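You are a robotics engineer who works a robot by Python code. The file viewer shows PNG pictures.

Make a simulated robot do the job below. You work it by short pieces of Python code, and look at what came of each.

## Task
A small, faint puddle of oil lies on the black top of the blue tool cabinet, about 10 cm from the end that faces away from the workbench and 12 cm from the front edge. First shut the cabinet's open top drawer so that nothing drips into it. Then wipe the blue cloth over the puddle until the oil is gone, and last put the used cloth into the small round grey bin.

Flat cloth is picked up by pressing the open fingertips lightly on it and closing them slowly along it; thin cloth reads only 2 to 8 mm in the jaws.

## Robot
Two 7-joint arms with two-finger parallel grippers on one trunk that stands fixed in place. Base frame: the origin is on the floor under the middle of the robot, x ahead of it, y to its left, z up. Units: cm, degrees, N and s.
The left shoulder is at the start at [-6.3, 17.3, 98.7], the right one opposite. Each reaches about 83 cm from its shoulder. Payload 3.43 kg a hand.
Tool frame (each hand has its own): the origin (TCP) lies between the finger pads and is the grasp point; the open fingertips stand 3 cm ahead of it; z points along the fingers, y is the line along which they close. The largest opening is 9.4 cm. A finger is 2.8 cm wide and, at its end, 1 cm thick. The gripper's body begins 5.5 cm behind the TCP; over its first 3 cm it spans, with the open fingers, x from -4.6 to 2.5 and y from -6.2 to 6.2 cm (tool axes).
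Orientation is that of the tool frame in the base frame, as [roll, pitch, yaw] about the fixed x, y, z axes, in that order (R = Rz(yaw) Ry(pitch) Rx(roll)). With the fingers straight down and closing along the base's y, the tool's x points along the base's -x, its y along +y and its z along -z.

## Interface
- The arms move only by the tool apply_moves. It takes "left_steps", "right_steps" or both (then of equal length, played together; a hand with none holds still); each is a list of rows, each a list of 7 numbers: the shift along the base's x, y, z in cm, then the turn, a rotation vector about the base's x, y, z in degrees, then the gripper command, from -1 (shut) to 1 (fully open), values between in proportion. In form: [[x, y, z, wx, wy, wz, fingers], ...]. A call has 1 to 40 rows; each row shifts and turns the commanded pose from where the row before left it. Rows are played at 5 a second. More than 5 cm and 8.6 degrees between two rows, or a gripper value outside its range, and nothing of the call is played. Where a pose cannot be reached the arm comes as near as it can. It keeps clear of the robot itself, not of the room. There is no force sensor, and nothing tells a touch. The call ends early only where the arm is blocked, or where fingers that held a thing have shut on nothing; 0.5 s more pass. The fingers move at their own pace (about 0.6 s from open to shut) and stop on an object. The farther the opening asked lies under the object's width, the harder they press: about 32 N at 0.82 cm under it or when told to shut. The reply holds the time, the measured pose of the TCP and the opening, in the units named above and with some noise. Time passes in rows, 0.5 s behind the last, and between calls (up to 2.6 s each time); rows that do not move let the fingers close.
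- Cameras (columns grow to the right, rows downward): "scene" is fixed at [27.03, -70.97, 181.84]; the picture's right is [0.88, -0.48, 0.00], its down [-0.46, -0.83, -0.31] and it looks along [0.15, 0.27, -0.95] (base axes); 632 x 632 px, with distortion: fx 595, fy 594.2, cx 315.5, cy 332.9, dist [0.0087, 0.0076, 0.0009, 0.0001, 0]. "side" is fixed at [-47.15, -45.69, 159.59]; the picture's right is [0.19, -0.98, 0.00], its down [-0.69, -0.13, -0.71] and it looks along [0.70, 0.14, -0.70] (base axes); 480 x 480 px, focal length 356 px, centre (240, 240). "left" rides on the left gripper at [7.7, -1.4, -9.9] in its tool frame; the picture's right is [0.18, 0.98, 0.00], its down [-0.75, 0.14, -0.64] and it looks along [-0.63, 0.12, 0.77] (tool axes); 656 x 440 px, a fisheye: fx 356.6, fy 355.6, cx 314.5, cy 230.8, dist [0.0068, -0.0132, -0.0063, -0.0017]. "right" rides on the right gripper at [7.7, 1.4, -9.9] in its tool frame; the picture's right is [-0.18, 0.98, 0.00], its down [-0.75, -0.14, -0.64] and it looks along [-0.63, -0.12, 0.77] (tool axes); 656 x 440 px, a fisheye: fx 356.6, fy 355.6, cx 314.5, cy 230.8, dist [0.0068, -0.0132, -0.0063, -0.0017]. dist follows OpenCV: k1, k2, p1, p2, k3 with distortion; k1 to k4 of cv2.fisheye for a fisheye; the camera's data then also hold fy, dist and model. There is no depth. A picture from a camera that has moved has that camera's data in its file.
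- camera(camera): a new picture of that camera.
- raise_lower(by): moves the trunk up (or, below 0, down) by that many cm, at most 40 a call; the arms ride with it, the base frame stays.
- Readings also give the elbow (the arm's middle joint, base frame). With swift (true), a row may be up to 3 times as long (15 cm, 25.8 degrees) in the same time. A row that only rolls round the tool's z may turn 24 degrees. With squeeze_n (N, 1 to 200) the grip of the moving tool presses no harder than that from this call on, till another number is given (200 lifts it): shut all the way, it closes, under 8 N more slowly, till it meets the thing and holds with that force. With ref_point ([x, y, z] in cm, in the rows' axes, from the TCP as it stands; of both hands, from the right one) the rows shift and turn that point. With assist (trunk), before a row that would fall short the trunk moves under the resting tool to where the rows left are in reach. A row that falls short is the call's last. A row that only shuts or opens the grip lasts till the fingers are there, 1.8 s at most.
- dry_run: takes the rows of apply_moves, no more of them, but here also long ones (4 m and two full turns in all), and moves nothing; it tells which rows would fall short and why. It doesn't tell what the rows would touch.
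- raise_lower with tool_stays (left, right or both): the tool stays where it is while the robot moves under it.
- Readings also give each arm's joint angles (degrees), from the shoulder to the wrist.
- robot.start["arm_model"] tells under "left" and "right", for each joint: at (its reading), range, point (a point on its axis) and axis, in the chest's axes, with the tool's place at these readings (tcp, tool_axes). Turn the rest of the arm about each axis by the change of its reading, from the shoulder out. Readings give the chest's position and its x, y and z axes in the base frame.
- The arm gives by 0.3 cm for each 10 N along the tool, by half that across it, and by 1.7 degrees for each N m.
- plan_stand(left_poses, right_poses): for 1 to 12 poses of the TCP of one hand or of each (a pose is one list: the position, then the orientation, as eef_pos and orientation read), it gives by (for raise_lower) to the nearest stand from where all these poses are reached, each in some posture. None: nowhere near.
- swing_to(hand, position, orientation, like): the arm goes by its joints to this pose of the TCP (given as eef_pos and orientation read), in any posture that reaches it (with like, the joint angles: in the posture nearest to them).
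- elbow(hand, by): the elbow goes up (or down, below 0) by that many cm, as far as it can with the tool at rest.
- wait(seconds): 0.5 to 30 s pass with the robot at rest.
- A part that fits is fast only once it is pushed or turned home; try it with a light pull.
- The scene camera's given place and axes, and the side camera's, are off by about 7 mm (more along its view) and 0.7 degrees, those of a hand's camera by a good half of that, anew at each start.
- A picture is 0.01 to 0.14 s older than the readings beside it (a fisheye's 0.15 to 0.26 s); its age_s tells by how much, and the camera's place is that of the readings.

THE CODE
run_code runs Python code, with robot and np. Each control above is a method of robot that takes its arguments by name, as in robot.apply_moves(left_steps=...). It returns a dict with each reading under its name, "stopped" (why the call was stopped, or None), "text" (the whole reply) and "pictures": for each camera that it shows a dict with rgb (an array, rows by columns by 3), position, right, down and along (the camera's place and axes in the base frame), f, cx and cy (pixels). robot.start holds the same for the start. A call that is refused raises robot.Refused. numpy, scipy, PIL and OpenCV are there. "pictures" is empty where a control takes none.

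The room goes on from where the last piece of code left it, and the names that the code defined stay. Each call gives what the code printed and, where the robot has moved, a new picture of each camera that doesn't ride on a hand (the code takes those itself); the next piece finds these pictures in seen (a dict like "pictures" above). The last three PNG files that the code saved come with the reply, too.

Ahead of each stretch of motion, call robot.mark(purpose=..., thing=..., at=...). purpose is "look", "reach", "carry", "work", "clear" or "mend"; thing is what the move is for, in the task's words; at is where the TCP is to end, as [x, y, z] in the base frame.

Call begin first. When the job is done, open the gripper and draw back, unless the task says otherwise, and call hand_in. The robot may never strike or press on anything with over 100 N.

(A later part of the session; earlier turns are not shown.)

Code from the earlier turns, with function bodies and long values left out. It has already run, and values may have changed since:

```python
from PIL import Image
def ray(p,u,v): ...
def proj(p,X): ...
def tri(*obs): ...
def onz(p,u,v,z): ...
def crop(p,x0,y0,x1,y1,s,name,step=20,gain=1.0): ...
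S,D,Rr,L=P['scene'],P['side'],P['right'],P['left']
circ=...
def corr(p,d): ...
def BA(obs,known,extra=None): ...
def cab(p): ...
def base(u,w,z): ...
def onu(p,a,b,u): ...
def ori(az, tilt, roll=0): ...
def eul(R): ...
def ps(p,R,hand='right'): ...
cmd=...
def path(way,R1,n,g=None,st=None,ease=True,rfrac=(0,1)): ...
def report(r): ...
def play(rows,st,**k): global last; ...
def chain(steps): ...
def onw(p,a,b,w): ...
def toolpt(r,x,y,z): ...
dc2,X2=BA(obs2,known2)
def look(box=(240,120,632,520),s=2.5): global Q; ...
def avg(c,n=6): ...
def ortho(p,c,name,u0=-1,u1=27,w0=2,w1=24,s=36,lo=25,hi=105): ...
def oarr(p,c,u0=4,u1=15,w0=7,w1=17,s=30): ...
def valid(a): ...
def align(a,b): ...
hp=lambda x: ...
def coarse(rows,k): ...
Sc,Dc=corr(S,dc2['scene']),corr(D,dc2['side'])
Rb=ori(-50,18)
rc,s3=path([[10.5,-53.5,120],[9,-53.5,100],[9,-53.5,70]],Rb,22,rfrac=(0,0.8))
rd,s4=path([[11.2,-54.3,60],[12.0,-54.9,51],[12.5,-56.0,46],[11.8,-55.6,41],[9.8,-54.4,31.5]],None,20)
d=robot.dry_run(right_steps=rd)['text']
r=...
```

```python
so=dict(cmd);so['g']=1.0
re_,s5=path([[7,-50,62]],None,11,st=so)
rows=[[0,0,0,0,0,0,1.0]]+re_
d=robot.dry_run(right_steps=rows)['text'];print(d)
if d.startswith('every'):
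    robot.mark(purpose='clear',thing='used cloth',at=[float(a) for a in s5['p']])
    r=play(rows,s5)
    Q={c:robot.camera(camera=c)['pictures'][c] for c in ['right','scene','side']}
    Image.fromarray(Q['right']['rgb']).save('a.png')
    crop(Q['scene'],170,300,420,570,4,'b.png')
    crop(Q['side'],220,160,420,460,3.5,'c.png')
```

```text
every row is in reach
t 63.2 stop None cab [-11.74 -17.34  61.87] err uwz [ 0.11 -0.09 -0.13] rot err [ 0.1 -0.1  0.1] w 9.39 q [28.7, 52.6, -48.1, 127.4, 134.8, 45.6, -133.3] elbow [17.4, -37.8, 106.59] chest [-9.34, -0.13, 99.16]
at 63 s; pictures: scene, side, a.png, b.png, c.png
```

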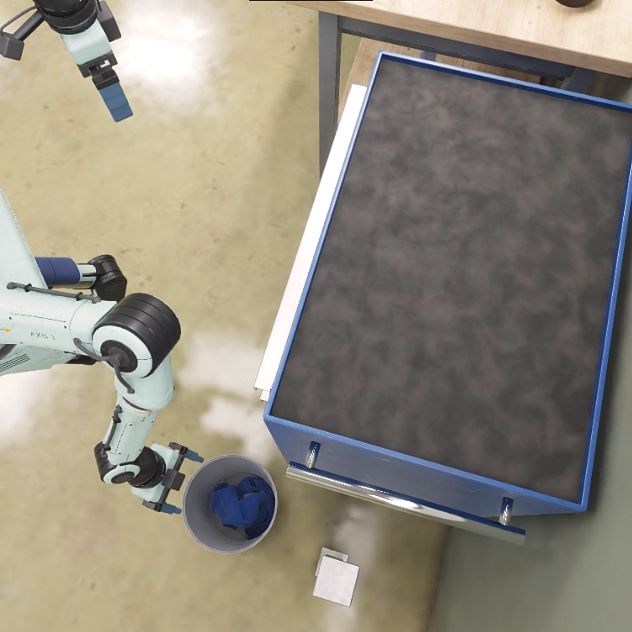

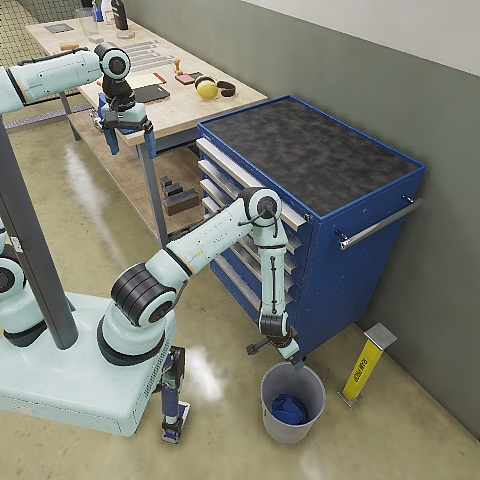

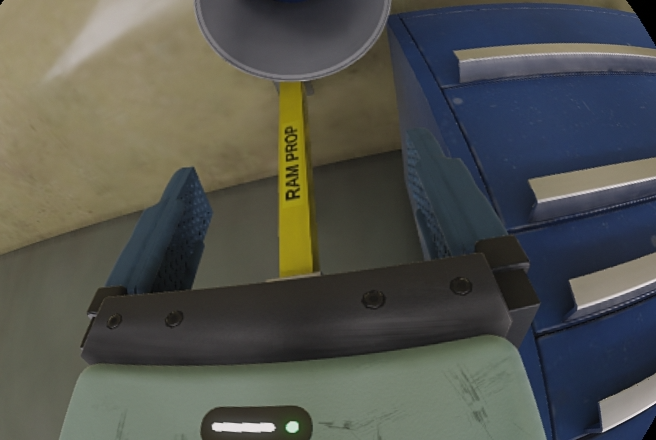

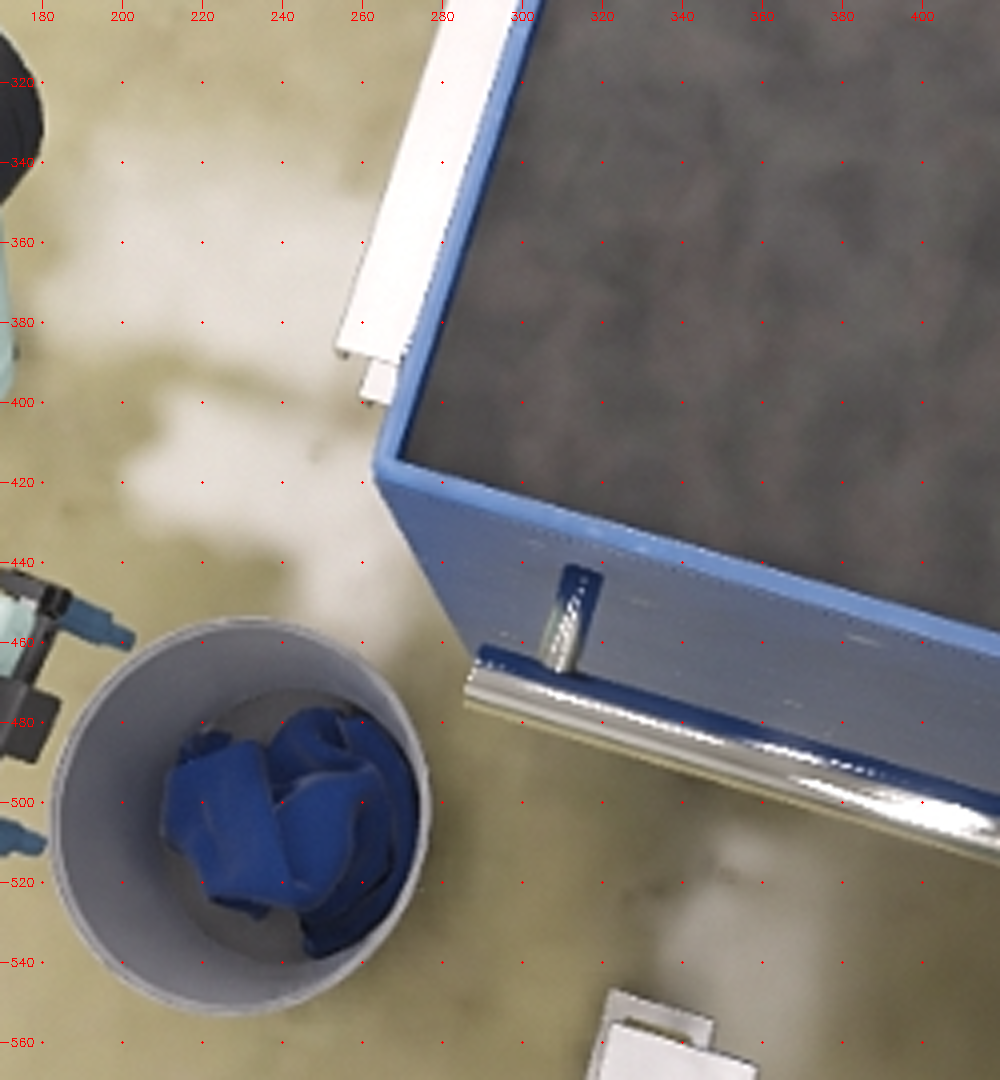

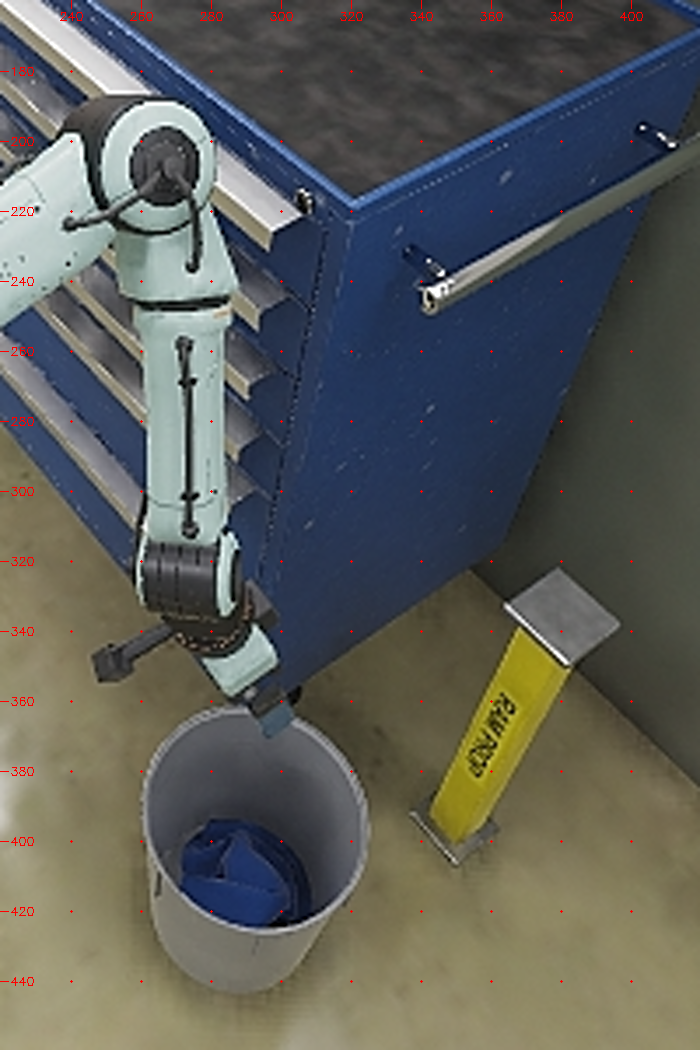

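Request:
hand_in()

```text
Handed in.
```

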